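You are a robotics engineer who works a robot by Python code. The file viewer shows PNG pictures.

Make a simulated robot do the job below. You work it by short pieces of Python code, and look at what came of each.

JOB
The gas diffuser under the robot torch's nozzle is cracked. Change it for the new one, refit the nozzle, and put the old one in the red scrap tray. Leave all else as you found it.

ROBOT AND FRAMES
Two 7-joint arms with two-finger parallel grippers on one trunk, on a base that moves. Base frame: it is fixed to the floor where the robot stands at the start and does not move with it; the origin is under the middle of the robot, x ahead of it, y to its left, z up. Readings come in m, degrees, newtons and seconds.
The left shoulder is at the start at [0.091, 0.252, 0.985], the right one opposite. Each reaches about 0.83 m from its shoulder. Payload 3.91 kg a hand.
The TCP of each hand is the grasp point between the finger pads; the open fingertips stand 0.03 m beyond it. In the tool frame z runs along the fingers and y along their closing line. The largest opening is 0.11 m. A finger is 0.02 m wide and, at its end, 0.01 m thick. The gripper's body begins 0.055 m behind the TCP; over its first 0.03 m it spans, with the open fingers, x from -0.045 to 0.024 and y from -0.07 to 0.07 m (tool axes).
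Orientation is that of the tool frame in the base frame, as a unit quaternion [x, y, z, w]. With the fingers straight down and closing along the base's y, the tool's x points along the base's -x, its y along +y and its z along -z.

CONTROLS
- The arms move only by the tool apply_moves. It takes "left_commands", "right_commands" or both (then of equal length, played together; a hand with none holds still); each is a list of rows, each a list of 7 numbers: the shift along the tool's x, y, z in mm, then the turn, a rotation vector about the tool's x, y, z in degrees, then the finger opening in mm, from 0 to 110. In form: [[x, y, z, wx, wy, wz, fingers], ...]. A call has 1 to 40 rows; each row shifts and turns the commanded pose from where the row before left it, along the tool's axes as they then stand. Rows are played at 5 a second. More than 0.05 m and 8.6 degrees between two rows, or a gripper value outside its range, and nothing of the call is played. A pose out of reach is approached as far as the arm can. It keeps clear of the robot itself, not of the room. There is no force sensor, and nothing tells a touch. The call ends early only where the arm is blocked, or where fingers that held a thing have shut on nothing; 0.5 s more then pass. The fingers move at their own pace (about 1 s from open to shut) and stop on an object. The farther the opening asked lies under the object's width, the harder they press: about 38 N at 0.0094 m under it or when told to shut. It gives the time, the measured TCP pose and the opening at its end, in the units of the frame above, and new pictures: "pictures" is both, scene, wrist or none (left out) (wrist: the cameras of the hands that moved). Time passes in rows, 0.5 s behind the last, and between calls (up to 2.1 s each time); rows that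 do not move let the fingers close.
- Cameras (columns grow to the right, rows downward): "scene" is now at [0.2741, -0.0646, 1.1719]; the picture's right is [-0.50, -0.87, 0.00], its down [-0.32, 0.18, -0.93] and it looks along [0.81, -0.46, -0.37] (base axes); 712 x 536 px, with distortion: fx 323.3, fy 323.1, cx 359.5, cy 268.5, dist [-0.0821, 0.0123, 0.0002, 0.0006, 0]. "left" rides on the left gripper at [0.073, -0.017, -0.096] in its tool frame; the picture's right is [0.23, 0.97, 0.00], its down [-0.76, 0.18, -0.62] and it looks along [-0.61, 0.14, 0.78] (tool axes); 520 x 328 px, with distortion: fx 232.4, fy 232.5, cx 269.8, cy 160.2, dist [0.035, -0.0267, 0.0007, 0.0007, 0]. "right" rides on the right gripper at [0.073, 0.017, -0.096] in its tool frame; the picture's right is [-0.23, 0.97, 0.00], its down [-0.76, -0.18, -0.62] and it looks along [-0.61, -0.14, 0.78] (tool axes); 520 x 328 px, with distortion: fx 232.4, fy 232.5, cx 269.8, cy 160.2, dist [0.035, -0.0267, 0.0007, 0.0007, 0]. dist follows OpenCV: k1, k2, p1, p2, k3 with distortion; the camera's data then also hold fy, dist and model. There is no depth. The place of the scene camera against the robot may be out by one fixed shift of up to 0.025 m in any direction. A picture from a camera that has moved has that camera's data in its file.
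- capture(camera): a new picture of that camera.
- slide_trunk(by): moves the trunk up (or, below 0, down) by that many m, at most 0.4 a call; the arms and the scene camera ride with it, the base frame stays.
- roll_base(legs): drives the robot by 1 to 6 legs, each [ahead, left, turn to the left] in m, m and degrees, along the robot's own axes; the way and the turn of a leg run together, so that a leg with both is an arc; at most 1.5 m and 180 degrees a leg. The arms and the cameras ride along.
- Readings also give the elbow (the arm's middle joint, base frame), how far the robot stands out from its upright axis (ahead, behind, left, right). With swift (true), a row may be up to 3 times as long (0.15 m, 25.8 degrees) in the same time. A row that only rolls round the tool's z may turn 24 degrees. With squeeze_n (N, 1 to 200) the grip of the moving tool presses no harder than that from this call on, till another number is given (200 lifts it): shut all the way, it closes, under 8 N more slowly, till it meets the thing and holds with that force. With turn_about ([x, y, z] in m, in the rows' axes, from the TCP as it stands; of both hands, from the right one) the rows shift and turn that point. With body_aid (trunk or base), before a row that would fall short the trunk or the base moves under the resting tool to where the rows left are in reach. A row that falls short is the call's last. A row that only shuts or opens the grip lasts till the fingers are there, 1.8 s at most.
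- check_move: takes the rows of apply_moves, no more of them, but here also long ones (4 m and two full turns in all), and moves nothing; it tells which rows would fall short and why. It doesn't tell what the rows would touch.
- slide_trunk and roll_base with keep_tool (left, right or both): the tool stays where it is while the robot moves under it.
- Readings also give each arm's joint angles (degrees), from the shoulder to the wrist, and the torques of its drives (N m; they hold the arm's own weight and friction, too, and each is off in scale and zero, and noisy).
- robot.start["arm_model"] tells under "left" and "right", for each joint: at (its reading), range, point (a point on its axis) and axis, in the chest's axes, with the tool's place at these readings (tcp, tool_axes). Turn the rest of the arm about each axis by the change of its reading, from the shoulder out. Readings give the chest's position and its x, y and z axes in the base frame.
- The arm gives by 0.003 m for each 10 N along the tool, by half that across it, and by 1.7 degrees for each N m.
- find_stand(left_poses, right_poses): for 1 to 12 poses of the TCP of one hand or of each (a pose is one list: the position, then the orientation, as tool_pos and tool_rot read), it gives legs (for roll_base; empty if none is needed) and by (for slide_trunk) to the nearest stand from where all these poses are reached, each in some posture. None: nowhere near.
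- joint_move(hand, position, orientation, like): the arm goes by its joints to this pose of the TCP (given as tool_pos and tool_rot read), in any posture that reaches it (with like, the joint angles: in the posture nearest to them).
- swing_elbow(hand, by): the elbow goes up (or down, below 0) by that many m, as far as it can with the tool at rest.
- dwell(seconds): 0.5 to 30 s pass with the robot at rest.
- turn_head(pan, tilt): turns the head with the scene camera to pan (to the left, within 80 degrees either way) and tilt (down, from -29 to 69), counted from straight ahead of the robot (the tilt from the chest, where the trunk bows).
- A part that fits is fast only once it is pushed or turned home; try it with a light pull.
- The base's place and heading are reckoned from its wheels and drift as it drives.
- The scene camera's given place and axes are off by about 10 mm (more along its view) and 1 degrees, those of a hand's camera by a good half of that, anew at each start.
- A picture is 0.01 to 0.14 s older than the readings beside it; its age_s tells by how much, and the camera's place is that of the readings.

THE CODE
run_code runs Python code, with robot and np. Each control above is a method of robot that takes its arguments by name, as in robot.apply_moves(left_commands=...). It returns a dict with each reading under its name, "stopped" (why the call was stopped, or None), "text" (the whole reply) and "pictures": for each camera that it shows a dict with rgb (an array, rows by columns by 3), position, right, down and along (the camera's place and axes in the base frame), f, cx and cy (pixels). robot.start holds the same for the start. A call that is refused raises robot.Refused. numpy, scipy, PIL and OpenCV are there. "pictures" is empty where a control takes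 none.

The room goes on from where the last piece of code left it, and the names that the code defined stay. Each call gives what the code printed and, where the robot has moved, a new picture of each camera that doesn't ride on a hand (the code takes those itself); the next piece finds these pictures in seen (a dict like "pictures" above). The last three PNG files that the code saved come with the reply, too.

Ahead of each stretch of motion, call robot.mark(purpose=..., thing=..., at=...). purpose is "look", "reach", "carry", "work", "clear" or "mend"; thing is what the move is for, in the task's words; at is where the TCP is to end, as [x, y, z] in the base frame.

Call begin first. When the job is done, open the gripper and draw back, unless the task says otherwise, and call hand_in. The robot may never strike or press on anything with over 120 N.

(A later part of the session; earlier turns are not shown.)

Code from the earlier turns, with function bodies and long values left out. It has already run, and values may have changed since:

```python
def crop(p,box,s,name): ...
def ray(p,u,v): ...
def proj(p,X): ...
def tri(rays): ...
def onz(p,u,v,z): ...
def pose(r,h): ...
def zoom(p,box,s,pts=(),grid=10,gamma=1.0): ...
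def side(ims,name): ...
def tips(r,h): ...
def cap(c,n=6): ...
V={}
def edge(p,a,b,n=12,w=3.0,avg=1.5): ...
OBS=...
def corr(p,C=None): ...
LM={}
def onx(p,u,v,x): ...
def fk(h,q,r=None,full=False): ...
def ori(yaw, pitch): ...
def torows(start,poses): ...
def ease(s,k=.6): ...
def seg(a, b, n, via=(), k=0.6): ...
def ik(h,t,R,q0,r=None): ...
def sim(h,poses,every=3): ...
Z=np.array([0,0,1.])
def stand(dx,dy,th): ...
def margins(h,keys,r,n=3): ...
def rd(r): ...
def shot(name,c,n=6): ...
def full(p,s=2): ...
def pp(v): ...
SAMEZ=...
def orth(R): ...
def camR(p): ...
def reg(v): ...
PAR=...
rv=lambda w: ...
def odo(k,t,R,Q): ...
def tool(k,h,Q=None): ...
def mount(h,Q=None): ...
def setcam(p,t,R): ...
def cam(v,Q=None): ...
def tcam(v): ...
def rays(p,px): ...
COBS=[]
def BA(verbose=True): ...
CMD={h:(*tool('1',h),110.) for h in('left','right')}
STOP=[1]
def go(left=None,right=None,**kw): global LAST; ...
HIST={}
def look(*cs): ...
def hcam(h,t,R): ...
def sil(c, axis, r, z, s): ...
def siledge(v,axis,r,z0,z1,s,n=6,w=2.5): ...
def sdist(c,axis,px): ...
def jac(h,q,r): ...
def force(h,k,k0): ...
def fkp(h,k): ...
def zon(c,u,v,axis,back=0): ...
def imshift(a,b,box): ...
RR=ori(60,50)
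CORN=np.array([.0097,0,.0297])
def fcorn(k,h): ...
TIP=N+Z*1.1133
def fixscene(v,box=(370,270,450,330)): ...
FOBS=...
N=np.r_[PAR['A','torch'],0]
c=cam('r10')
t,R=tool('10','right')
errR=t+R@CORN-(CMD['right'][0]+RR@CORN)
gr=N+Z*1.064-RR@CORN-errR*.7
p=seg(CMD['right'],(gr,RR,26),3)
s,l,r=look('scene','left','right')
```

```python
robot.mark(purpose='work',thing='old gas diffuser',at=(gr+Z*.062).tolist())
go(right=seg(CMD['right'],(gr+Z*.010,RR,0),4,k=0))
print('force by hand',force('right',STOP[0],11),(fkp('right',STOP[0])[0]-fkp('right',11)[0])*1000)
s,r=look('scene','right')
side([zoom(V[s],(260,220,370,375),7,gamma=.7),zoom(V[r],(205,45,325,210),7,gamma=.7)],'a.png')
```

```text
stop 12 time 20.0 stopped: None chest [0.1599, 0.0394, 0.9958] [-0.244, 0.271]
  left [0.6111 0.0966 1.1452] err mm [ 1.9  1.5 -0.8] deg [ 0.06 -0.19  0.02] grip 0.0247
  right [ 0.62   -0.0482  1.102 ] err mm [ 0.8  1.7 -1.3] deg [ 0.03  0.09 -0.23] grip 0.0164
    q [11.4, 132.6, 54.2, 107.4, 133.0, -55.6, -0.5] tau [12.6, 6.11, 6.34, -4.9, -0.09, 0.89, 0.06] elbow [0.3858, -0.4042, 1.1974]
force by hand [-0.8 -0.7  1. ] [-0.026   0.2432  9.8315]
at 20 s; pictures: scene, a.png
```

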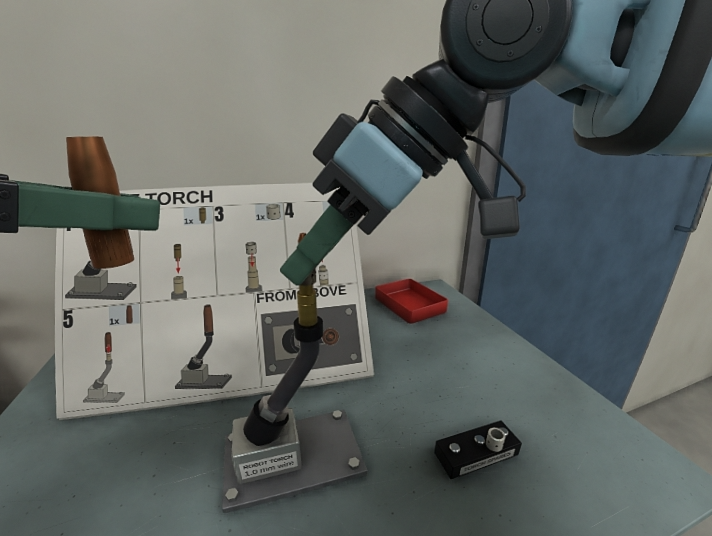

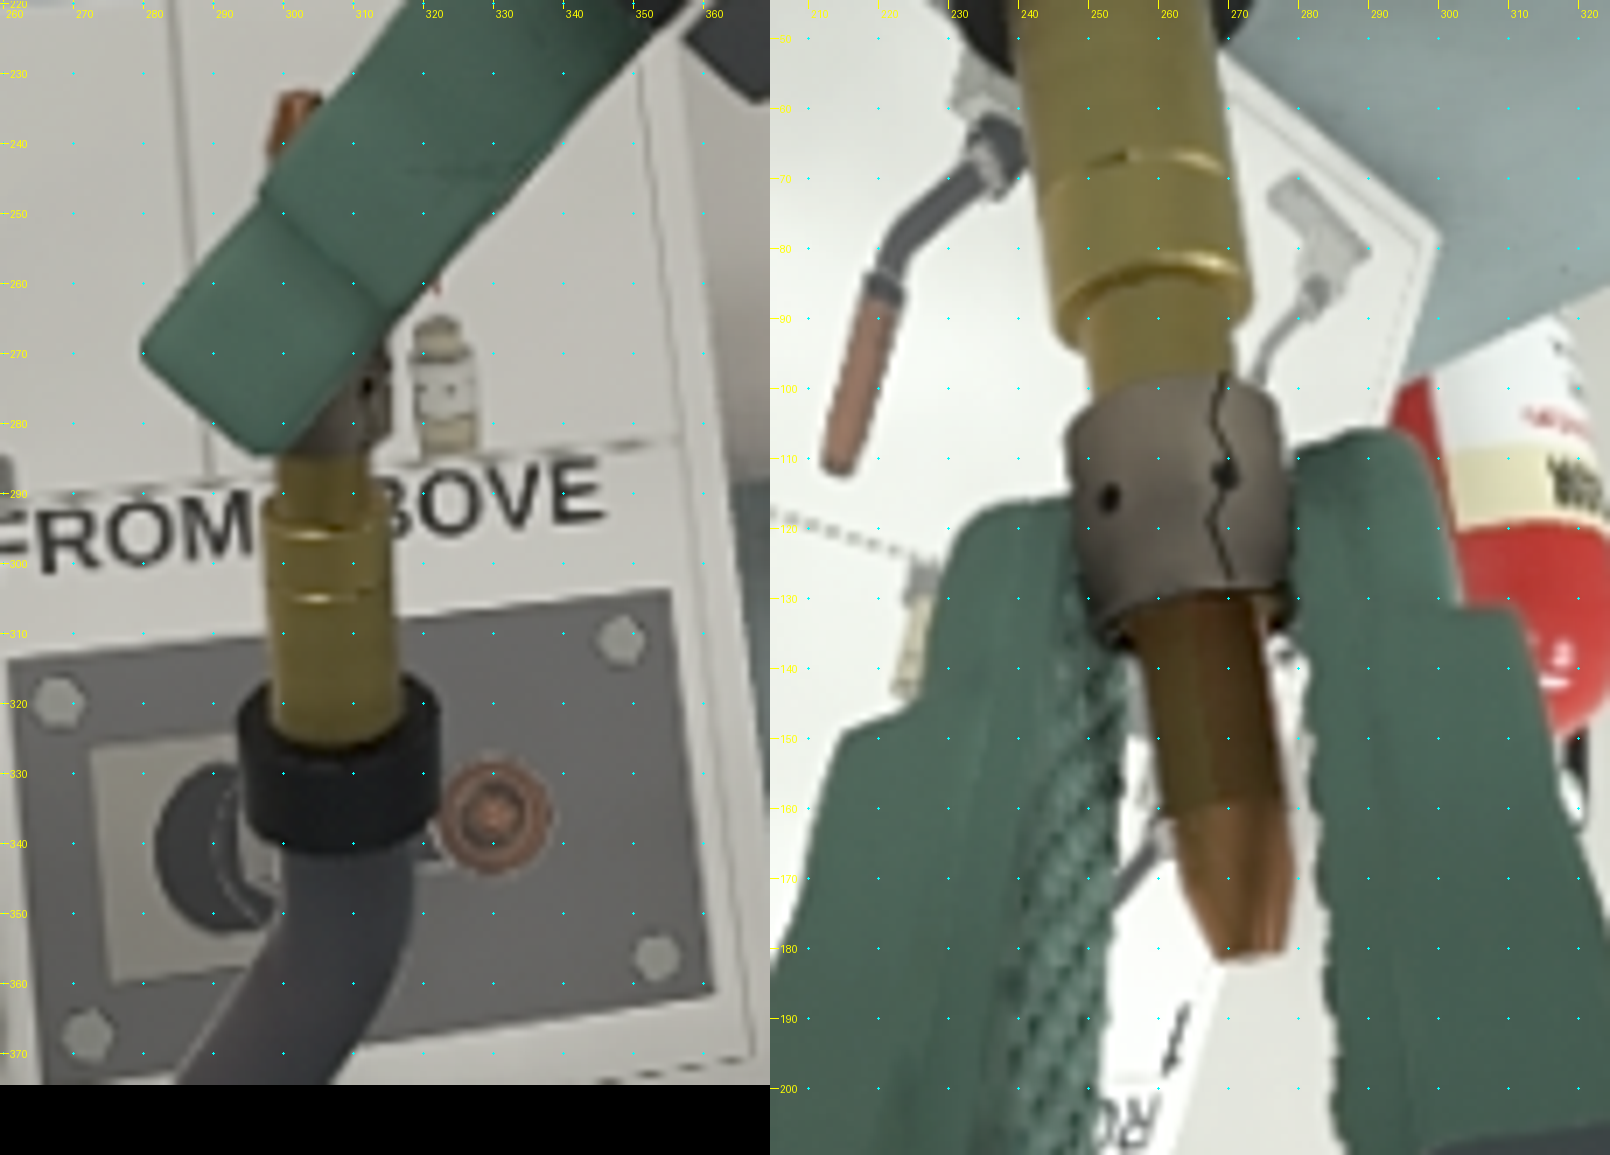

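```python
go(right=seg(CMD['right'],(gr+Z*.062,RR,0),7,k=.3))
print('force by hand',force('right',STOP[0],11),(fkp('right',STOP[0])[0]-fkp('right',11)[0])*1000)
s,r,l=look('scene','right','left')
side([zoom(V[s],(270,180,340,335),6,gamma=.7),zoom(V[r],(215,0,305,155),6,gamma=.7),zoom(V[l],(160,0,250,110),7,gamma=.7)],'a.png')
```

```text
stop 13 time 21.8 stopped: None chest [0.16, 0.0395, 0.9958] [-0.244, 0.271]
  left [0.6106 0.0966 1.1448] err mm [ 1.4  1.5 -1.2] deg [ 0.04 -0.28  0.19] grip 0.0247
  right [ 0.6187 -0.0495  1.1541] err mm [-0.5  0.4 -1.2] deg [ 0.2   0.15 -0.02] grip 0.0164
    q [12.8, 135.4, 57.5, 99.2, 137.4, -62.6, -2.7] tau [12.51, 5.84, 5.92, -5.09, -0.04, 0.8, -0.01] elbow [0.3825, -0.3936, 1.2121]
force by hand [-0.8 -1.2  0.7] [-0.4039 -0.6452 62.2898]
at 22 s; pictures: scene, a.png
```

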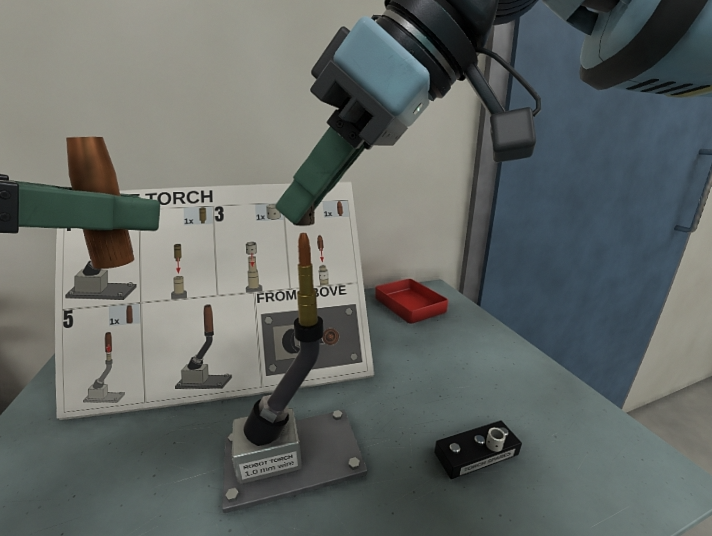

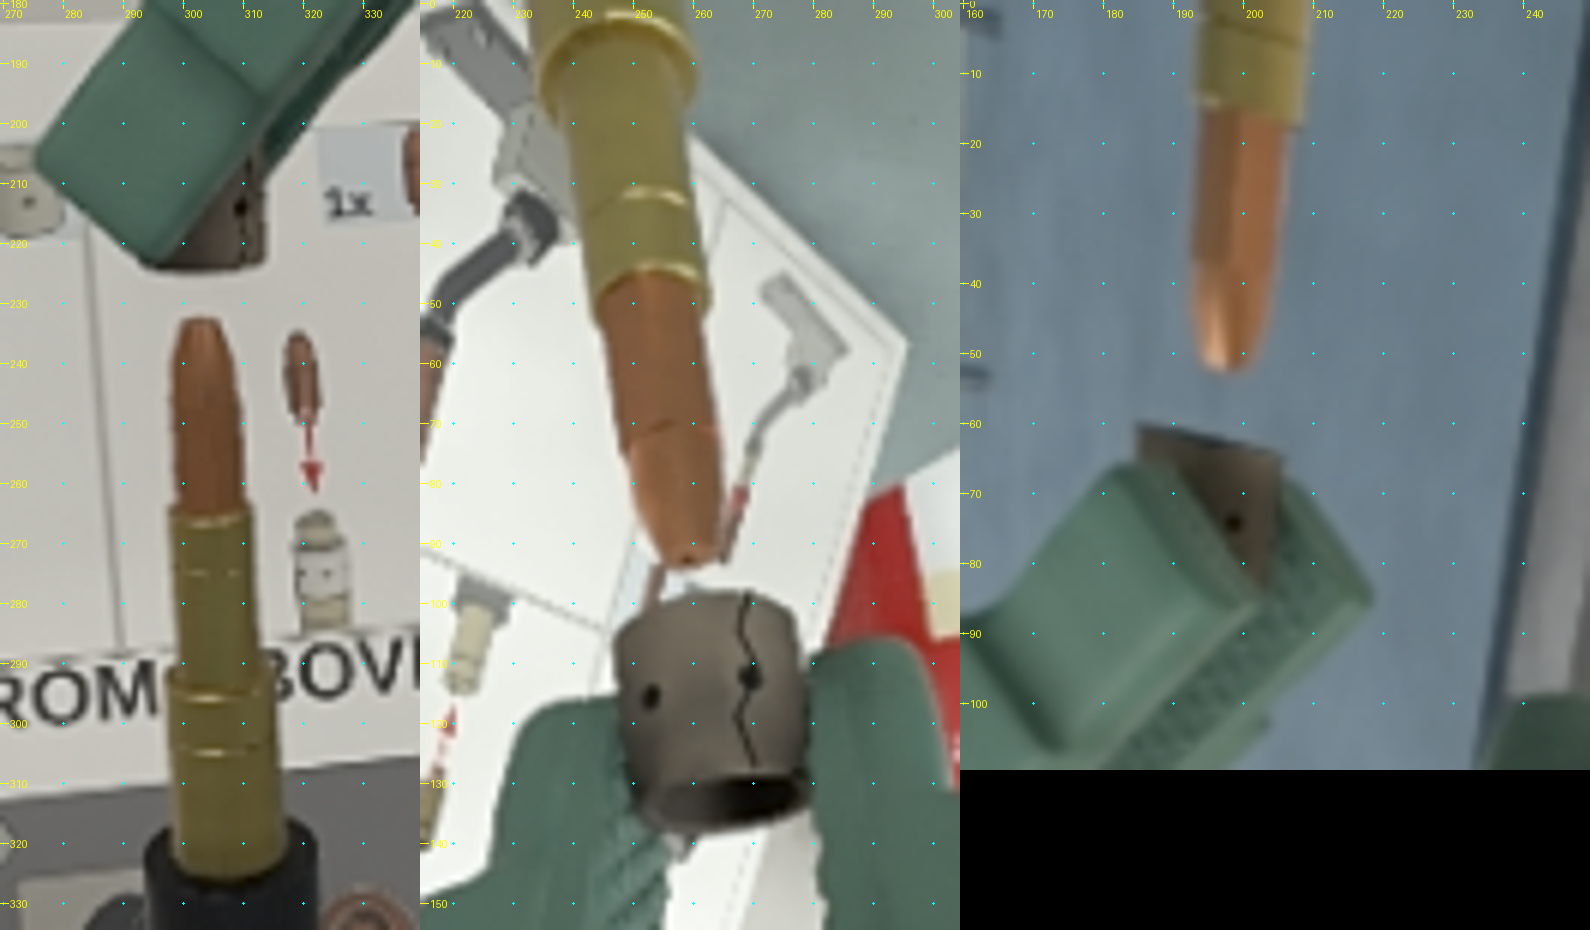

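```python
for v in('s11','s12','s13'):fixscene(v)
cp=cam('r11')['position'];print('cam',cp,'housing bottom',zon(cam('s11'),498,249.5,cp,.015),'diffuser bottom 1.0603')
OFF=gr-(N+Z*1.0603);print(OFF)
spot=np.array([.63,-.245,.860]);sd=spot+OFF
a=CMD['right']
pR=seg(a,(sd+Z*.03,RR,0),16,via=[a[0]+[0,-.13,.025],sd+Z*.2],k=.8)
print(np.linalg.norm(np.array(torows(a,pR))[:,:3],axis=1).round())
print([(p[0]-OFF).round(3).tolist() for p in pR[:5]])
nb=np.r_[LM['newtop'][:2],.8803]+OFF
print(robot.check_move(right_commands=torows(a,pR+[(sd,RR,0),(sd+Z*.05,RR,0),(nb+Z*.03,RR,0),(nb,RR,0)]))['text'])
sim('right',pR,4)
```

```text
cam [ 0.5511 -0.1359  1.1168] housing bottom [ 0.5208 -0.1464  1.1212] diffuser bottom 1.0603
[-0.0059 -0.0101  0.033 ]
[ 8. 14. 19. 22. 24. 25. 26. 27. 29. 30. 30. 30. 28. 24. 19. 11.]
[[0.625, -0.048, 1.124], [0.625, -0.062, 1.126], [0.625, -0.081, 1.127], [0.625, -0.103, 1.125], [0.626, -0.126, 1.121]]
every row is in reach
3 [ 0.6196 -0.113   1.1582] [ 13. 127.  59.  99. 135. -70.  -7.] 0.0 elbow [ 0.372 -0.431  1.18 ]
7 [ 0.6217 -0.2012  1.1122] [ 14. 112.  57. 103. 129. -76. -13.] 0.0 elbow [ 0.352 -0.484  1.115]
11 [ 0.6237 -0.2483  1.0044] [ 11.  96.  52. 113. 119. -73. -18.] 0.0 elbow [ 0.33  -0.518  1.03 ]
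15 [ 0.6241 -0.2551  0.923 ] [  6.  89.  47. 118. 111. -67. -22.] 0.0 elbow [ 0.315 -0.526  0.988]
at 22 s; pictures: scene
```

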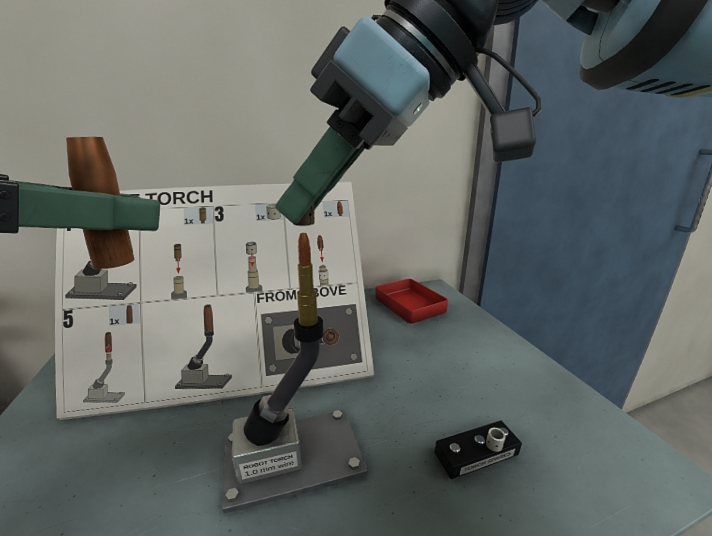

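```python
pR=seg(a,(sd+Z*.015,RR,0),16,via=[a[0]+[0,-.13,.025],sd+Z*.2],k=.85)
robot.mark(purpose='carry',thing='old gas diffuser',at=sd.tolist())
go(right=pR)
s,r=look('scene','right');print(fixscene(s,(60,300,280,400)))
full(V[r],3).save('a.png')
ks=['newtop','pin1','pin2','pin3','sTBR','sTFR','sBFR','sTBL','sBBL','boltFR','boltBR','plateFR']
zoom(V[r],(300,90,500,190),8,proj(cam(r),[LM[k] for k in ks]),gamma=.7).save('b.png')
```

```text
stop 14 time 25.4 stopped: None chest [0.16, 0.0394, 0.9958] [-0.244, 0.271]
  left [0.6107 0.0964 1.1448] err mm [ 1.5  1.3 -1.2] deg [ 0.06 -0.19  0.02] grip 0.0247
  right [ 0.6228 -0.2556  0.9066] err mm [-1.3 -0.5 -1.4] deg [0.02 0.17 0.06] grip 0.0164
    q [11.9, 88.0, 38.3, 118.6, 109.6, -65.5, -22.1] tau [8.88, 11.97, 7.89, -0.5, 0.12, 0.74, 0.06] elbow [0.311, -0.5256, 0.9816]
(array([0.136 , 0.2217]), 0.652)
at 25 s; pictures: scene, a.png, b.png
```

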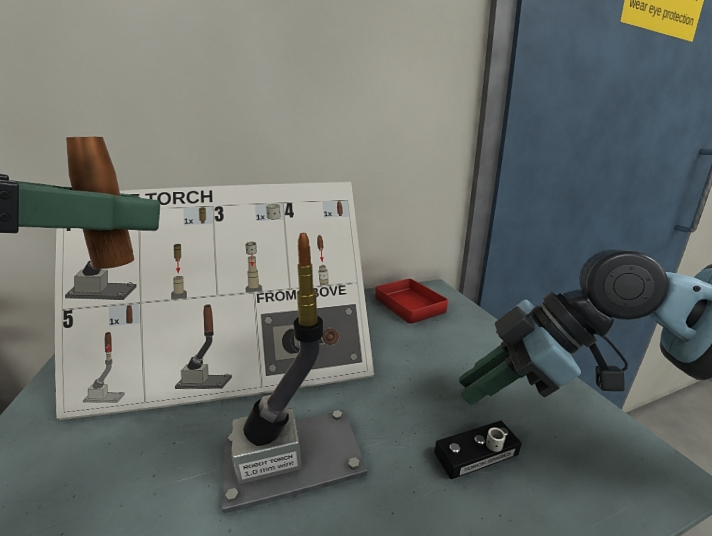

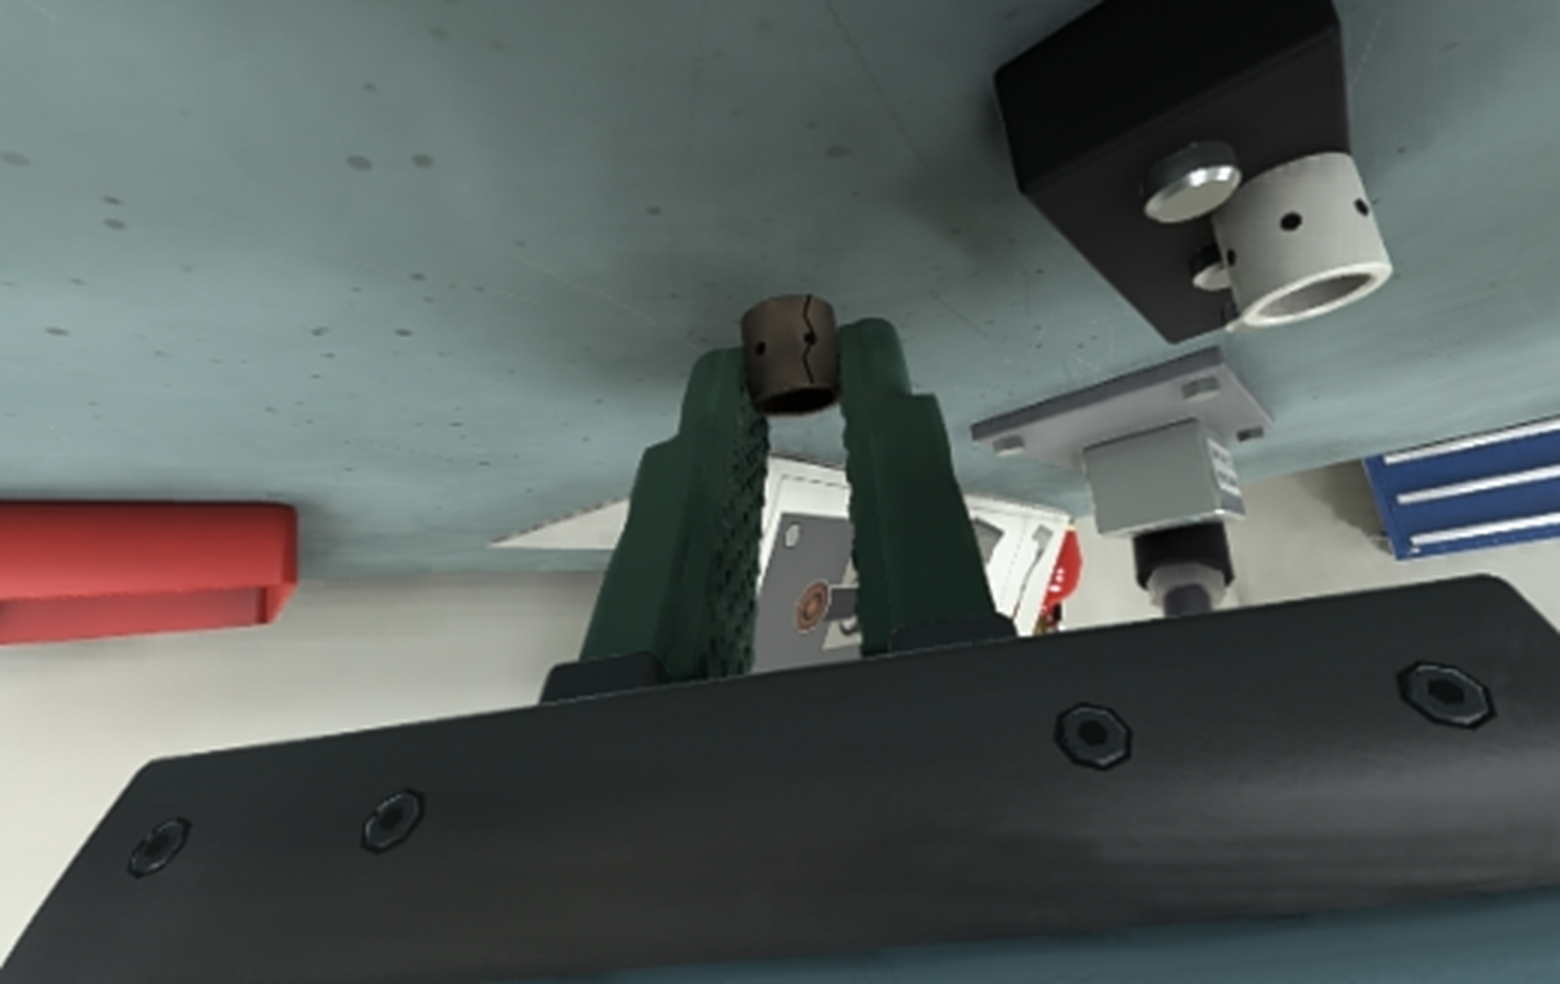

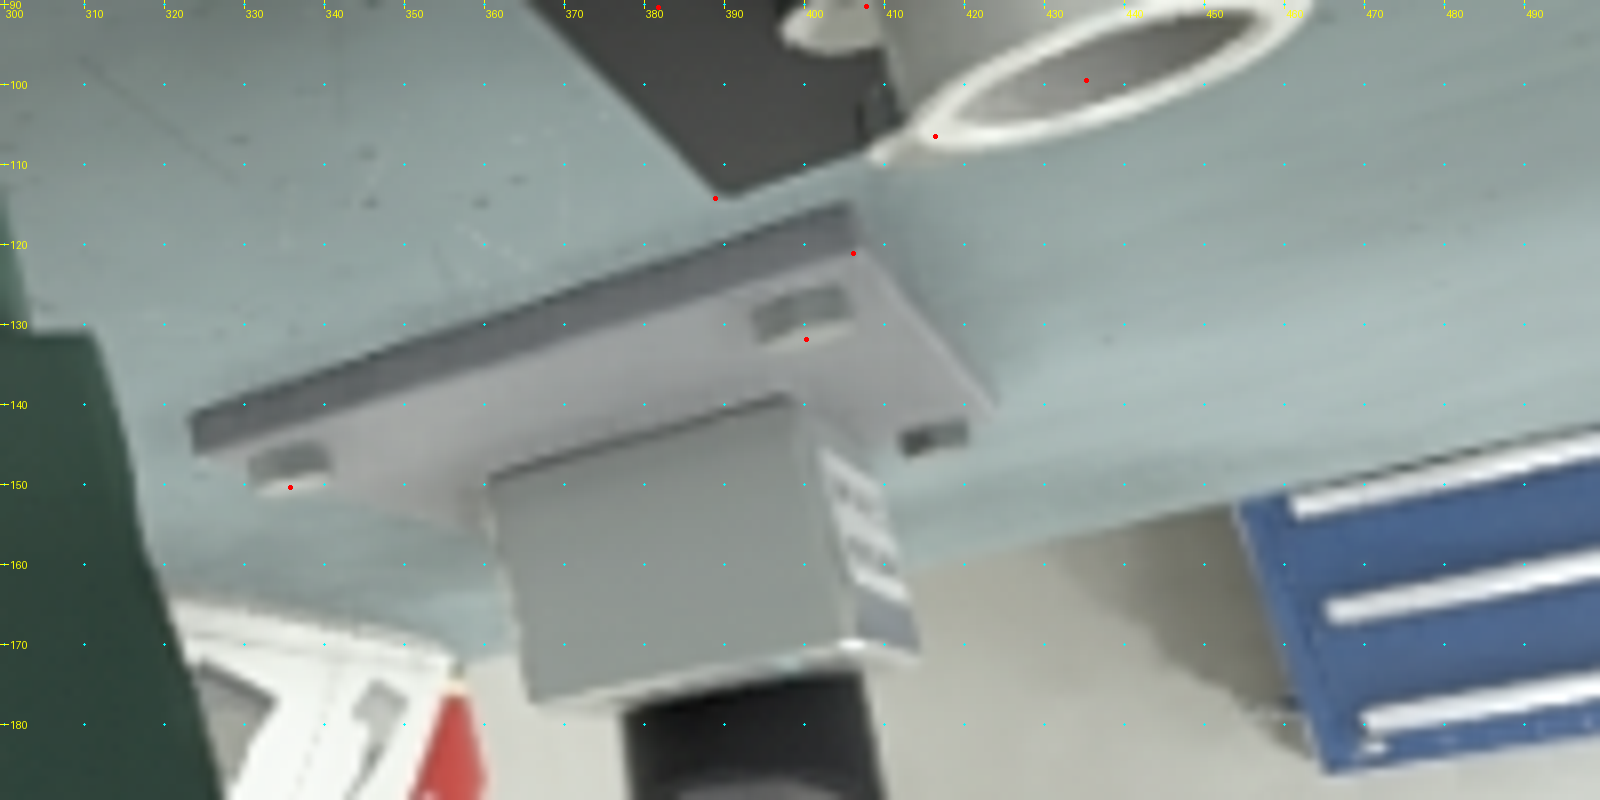

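```python
zoom(V['r14'],(325,0,475,120),9,proj(cam('r14'),[LM[k] for k in ks]),gamma=.7).save('b.png')
p=seg(CMD['right'],(sd,RR,0),4,k=.5)
go(right=p+[(sd,RR,0),(sd,RR,34)])
s,r=look('scene','right');print(fixscene(s))
full(V[r],3).save('a.png')
```

```text
stop 15 time 26.8 stopped: None chest [0.16, 0.0395, 0.9958] [-0.244, 0.271]
  left [0.6106 0.0965 1.1448] err mm [ 1.4  1.4 -1.2] deg [ 0.04 -0.28  0.19] grip 0.0247
  right [ 0.6256 -0.2538  0.8922] err mm [ 1.5  1.3 -0.8] deg [0.15 0.24 0.  ] grip 0.0338
    q [11.0, 87.3, 37.0, 119.0, 108.3, -63.9, -22.8] tau [8.83, 12.45, 7.67, -0.71, 0.17, 0.77, 0.06] elbow [0.3101, -0.5264, 0.9742]
(array([0.4506, 0.1656]), 0.998)
at 27 s; pictures: scene, b.png, a.png
```

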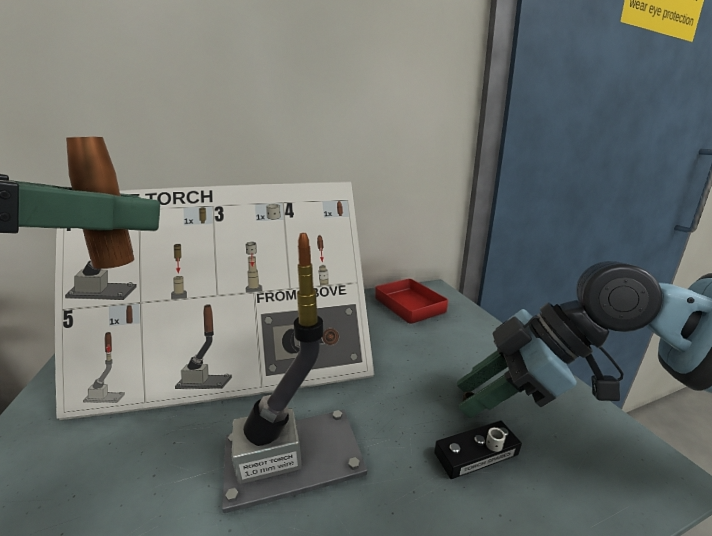

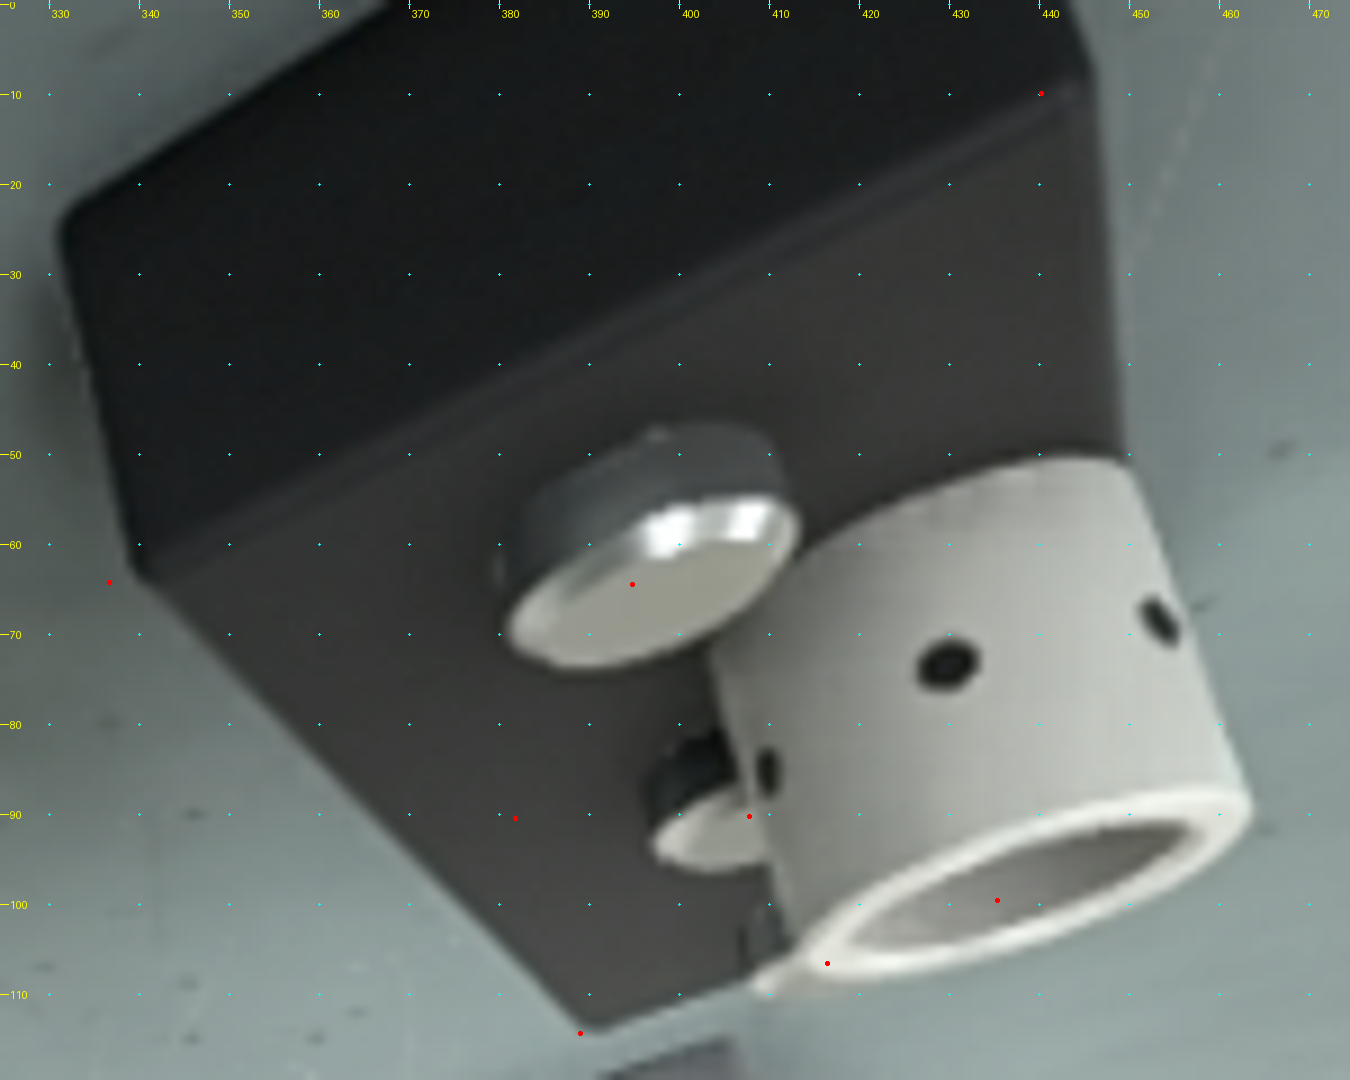

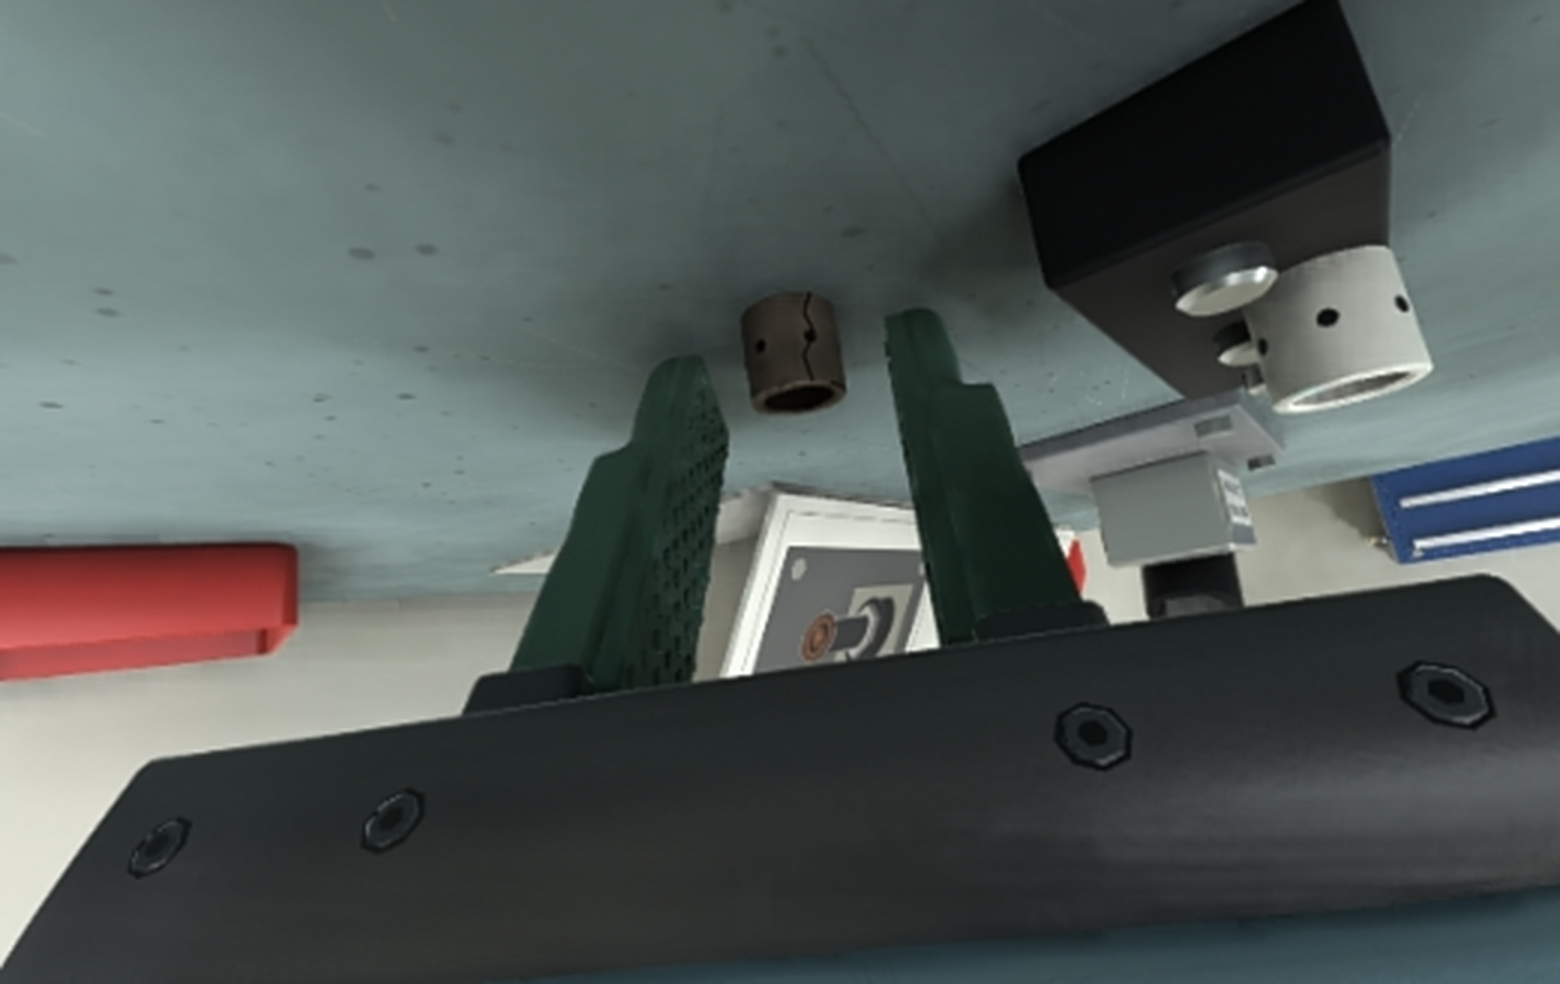

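```python
D=np.array([.5546,-.2226,.8800]);nb=D+OFF
a=CMD['right']
p=seg(a,(nb+Z*.010,RR,34),10,via=[a[0]+Z*.06,a[0]+Z*.05,nb+Z*.05,nb+Z*.04],k=.6)
print([(q[0]+RR@CORN).round(3).tolist() for q in p])
robot.mark(purpose='reach',thing='new gas diffuser',at=nb.tolist())
go(right=p)
s,r=look('scene','right');print(fixscene(s))
def circ(c,r_,n=24):return [np.array(c)+r_*np.array([np.cos(x),np.sin(x),0]) for x in np.linspace(0,2*np.pi,n,endpoint=False)]
side([zoom(V[r],(215,60,315,155),9,proj(cam(r),circ(D,.00875)+circ(D+Z*.0163,.00875)),gamma=.8),zoom(V[s],(460,390,550,485),7,proj(cam(s),fcorn(STOP[0],'right')),gamma=.7)],'a.png')
```

```text
[[0.63, -0.245, 0.879], [0.628, -0.244, 0.895], [0.622, -0.243, 0.908], [0.61, -0.239, 0.916], [0.592, -0.234, 0.921], [0.575, -0.229, 0.922], [0.562, -0.225, 0.919], [0.556, -0.223, 0.911], [0.555, -0.223, 0.902], [0.555, -0.223, 0.894]]
stop 16 time 29.2 stopped: None chest [0.16, 0.0394, 0.9958] [-0.244, 0.271]
  left [0.6106 0.0964 1.1448] err mm [ 1.4  1.3 -1.2] deg [ 0.04 -0.28  0.19] grip 0.0247
  right [ 0.5479 -0.2301  0.9217] err mm [-0.8  2.6 -1.3] deg [ 0.11  0.1  -0.05] grip 0.0338
    q [14.4, 77.2, 47.6, 134.2, 105.7, -76.6, -9.2] tau [5.69, 10.9, 5.96, -0.95, -0.02, 0.85, 0.01] elbow [0.2907, -0.5268, 0.9309]
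(array([0.416 , 0.1238]), 0.999)
at 29 s; pictures: scene, a.png
```

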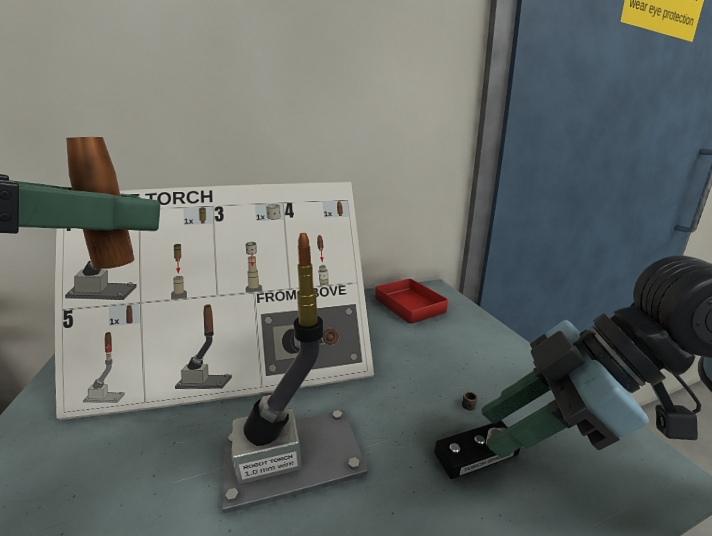

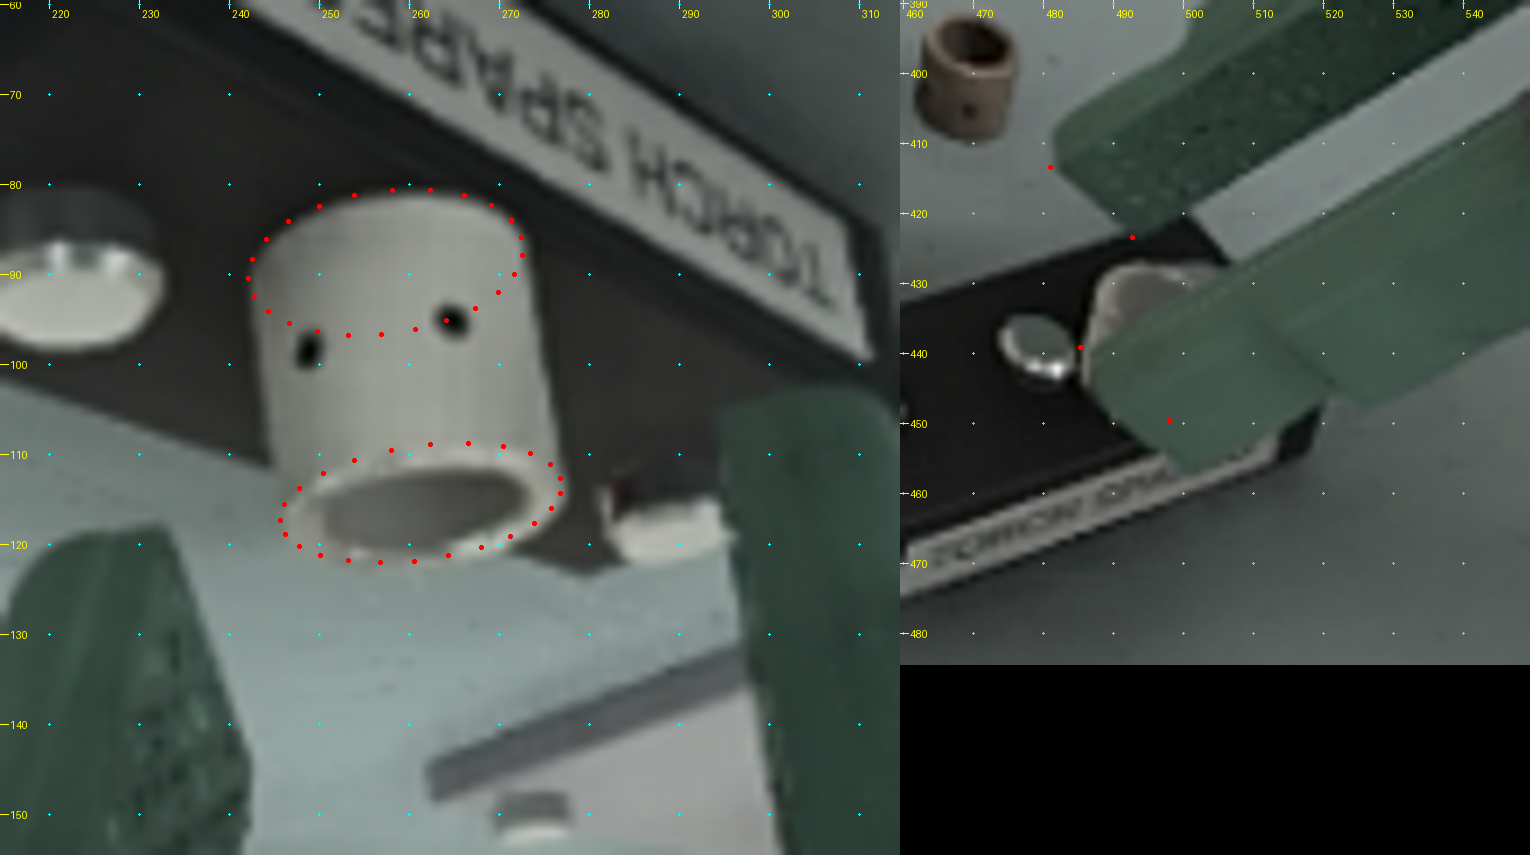

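```python
t,R=tool('16','right');d16=R.T@(D-t)
t,R=tool('11','right');d11=R.T@(N+Z*1.0603-t)
print(d16*1000,d11*1000)
tgt=d11.copy();tgt[1]=0
mv=RR@(d16-tgt);print('move',mv*1000)
nb=CMD['right'][0]+mv
assert np.linalg.norm(mv-[0,0,-.01])<.004
go(right=seg(CMD['right'],(nb,RR,26),3)+[(nb,RR,0)])
s,r=look('scene','right');print(fixscene(s))
side([zoom(V[k],(225,80,305,155),9,gamma=.8) for k in('r13',r)],'a.png')
```

```text
[19.1891 -1.1722 39.1877] [11.8384  0.3048 30.6531]
move [  0.9427  -0.7117 -11.2628]
stop 17 time 30.9 stopped: None chest [0.1599, 0.0395, 0.9959] [-0.244, 0.271]
  left [0.6106 0.0965 1.1448] err mm [ 1.4  1.4 -1.2] deg [ 0.04 -0.28  0.19] grip 0.0247
  right [ 0.549  -0.2329  0.9098] err mm [-0.7  0.5 -1.9] deg [-0.03 -0.11 -0.14] grip 0.0168
    q [13.5, 75.9, 46.6, 134.5, 103.9, -75.9, -10.3] tau [6.1, 10.84, 6.31, -0.61, -0.02, 0.85, 0.09] elbow [0.2834, -0.5259, 0.9225]
(array([0.3899, 0.1351]), 0.999)
at 31 s; pictures: scene, a.png
```

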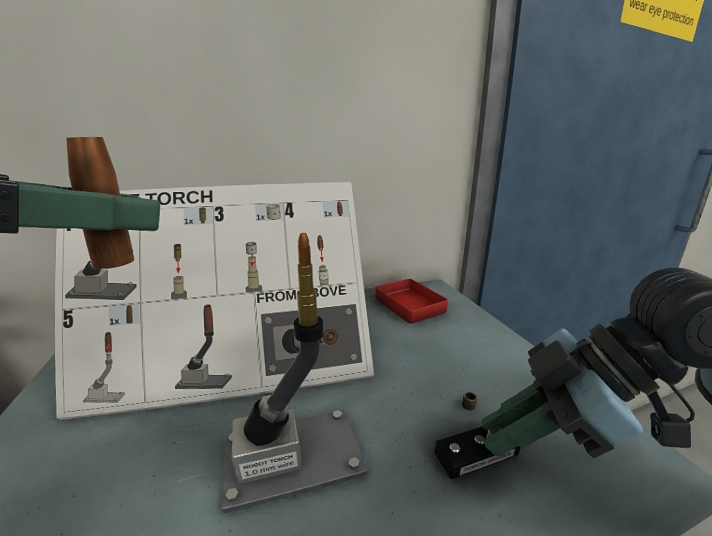

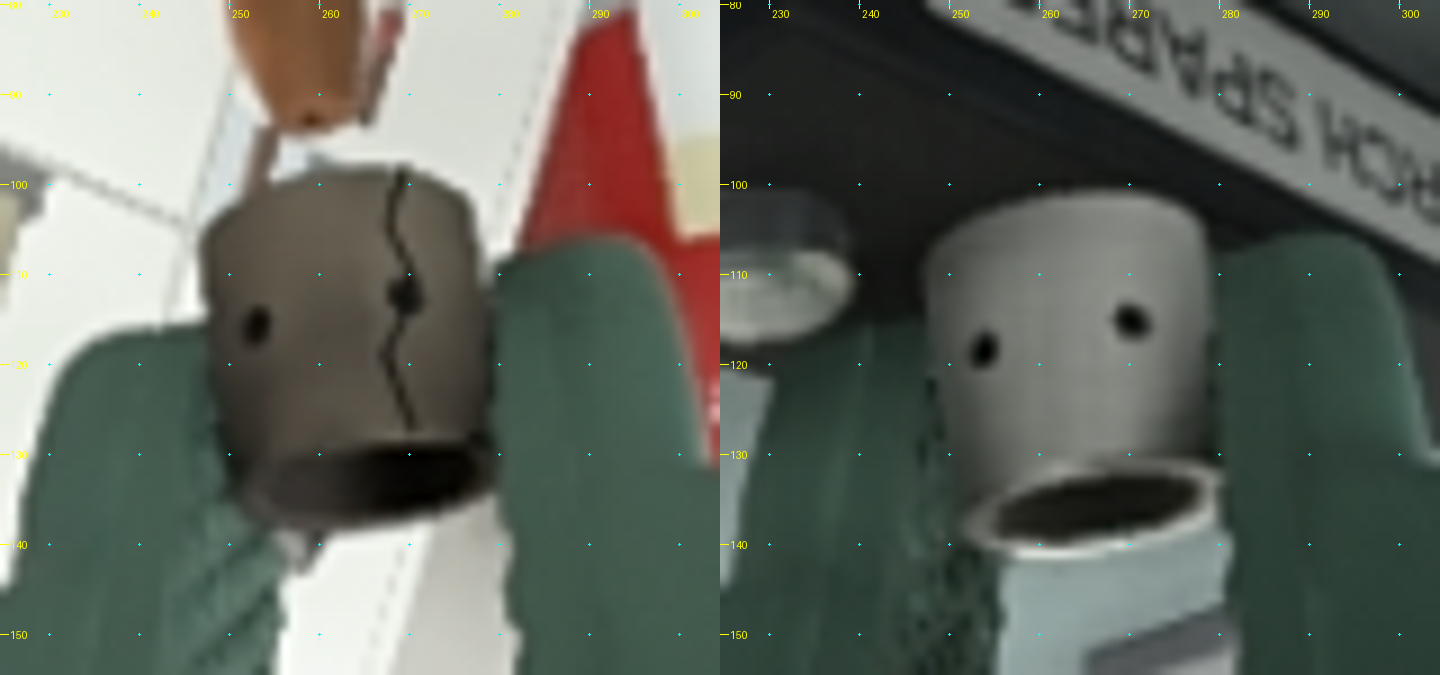

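```python
a=CMD['right'];top=gr+Z*.060
pR=seg(a,(top,RR,0),17,via=[a[0]+Z*.2,top+[-.03,-.09,.05]],k=.85)
print([(p[0]-OFF).round(3).tolist() for p in pR[:2]+pR[-5:]],np.linalg.norm(np.array(torows(a,pR))[:,:3],axis=1).round())
robot.mark(purpose='carry',thing='new gas diffuser',at=gr.tolist())
go(right=pR)
s,r,l=look('scene','right','left');print(fixscene(s))
side([zoom(V[k],(280,195,330,270),11,gamma=.7) for k in('s13',s)],'a.png')
side([zoom(V[k],(230,55,295,145),10,gamma=.7) for k in('r13',r)],'b.png')
side([zoom(V[k],(170,15,225,95),11,gamma=.7) for k in('l13',l)],'c.png')
```

```text
[[0.556, -0.223, 0.889], [0.556, -0.223, 0.908], [0.611, -0.081, 1.133], [0.616, -0.066, 1.131], [0.621, -0.053, 1.127], [0.624, -0.044, 1.123], [0.625, -0.04, 1.12]] [10. 19. 26. 30. 33. 33. 32. 30. 28. 25. 23. 21. 19. 17. 14. 10.  6.]
stop 18 time 34.8 stopped: None chest [0.1601, 0.0394, 0.9954] [-0.244, 0.271]
  left [0.6106 0.0964 1.1448] err mm [ 1.4  1.3 -1.2] deg [ 0.04 -0.28  0.19] grip 0.0247
  right [ 0.6192 -0.049   1.1545] err mm [-0.   0.9  1.2] deg [-0.03 -0.11 -0.14] grip 0.0168
    q [11.3, 134.7, 59.9, 99.3, 135.5, -63.5, -1.5] tau [11.51, 5.71, 5.97, -4.88, -0.05, 0.88, 0.02] elbow [0.3888, -0.3927, 1.2092]
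(array([0.7005, 0.2348]), 0.993)
at 35 s; pictures: scene, a.png, b.png, c.png
```

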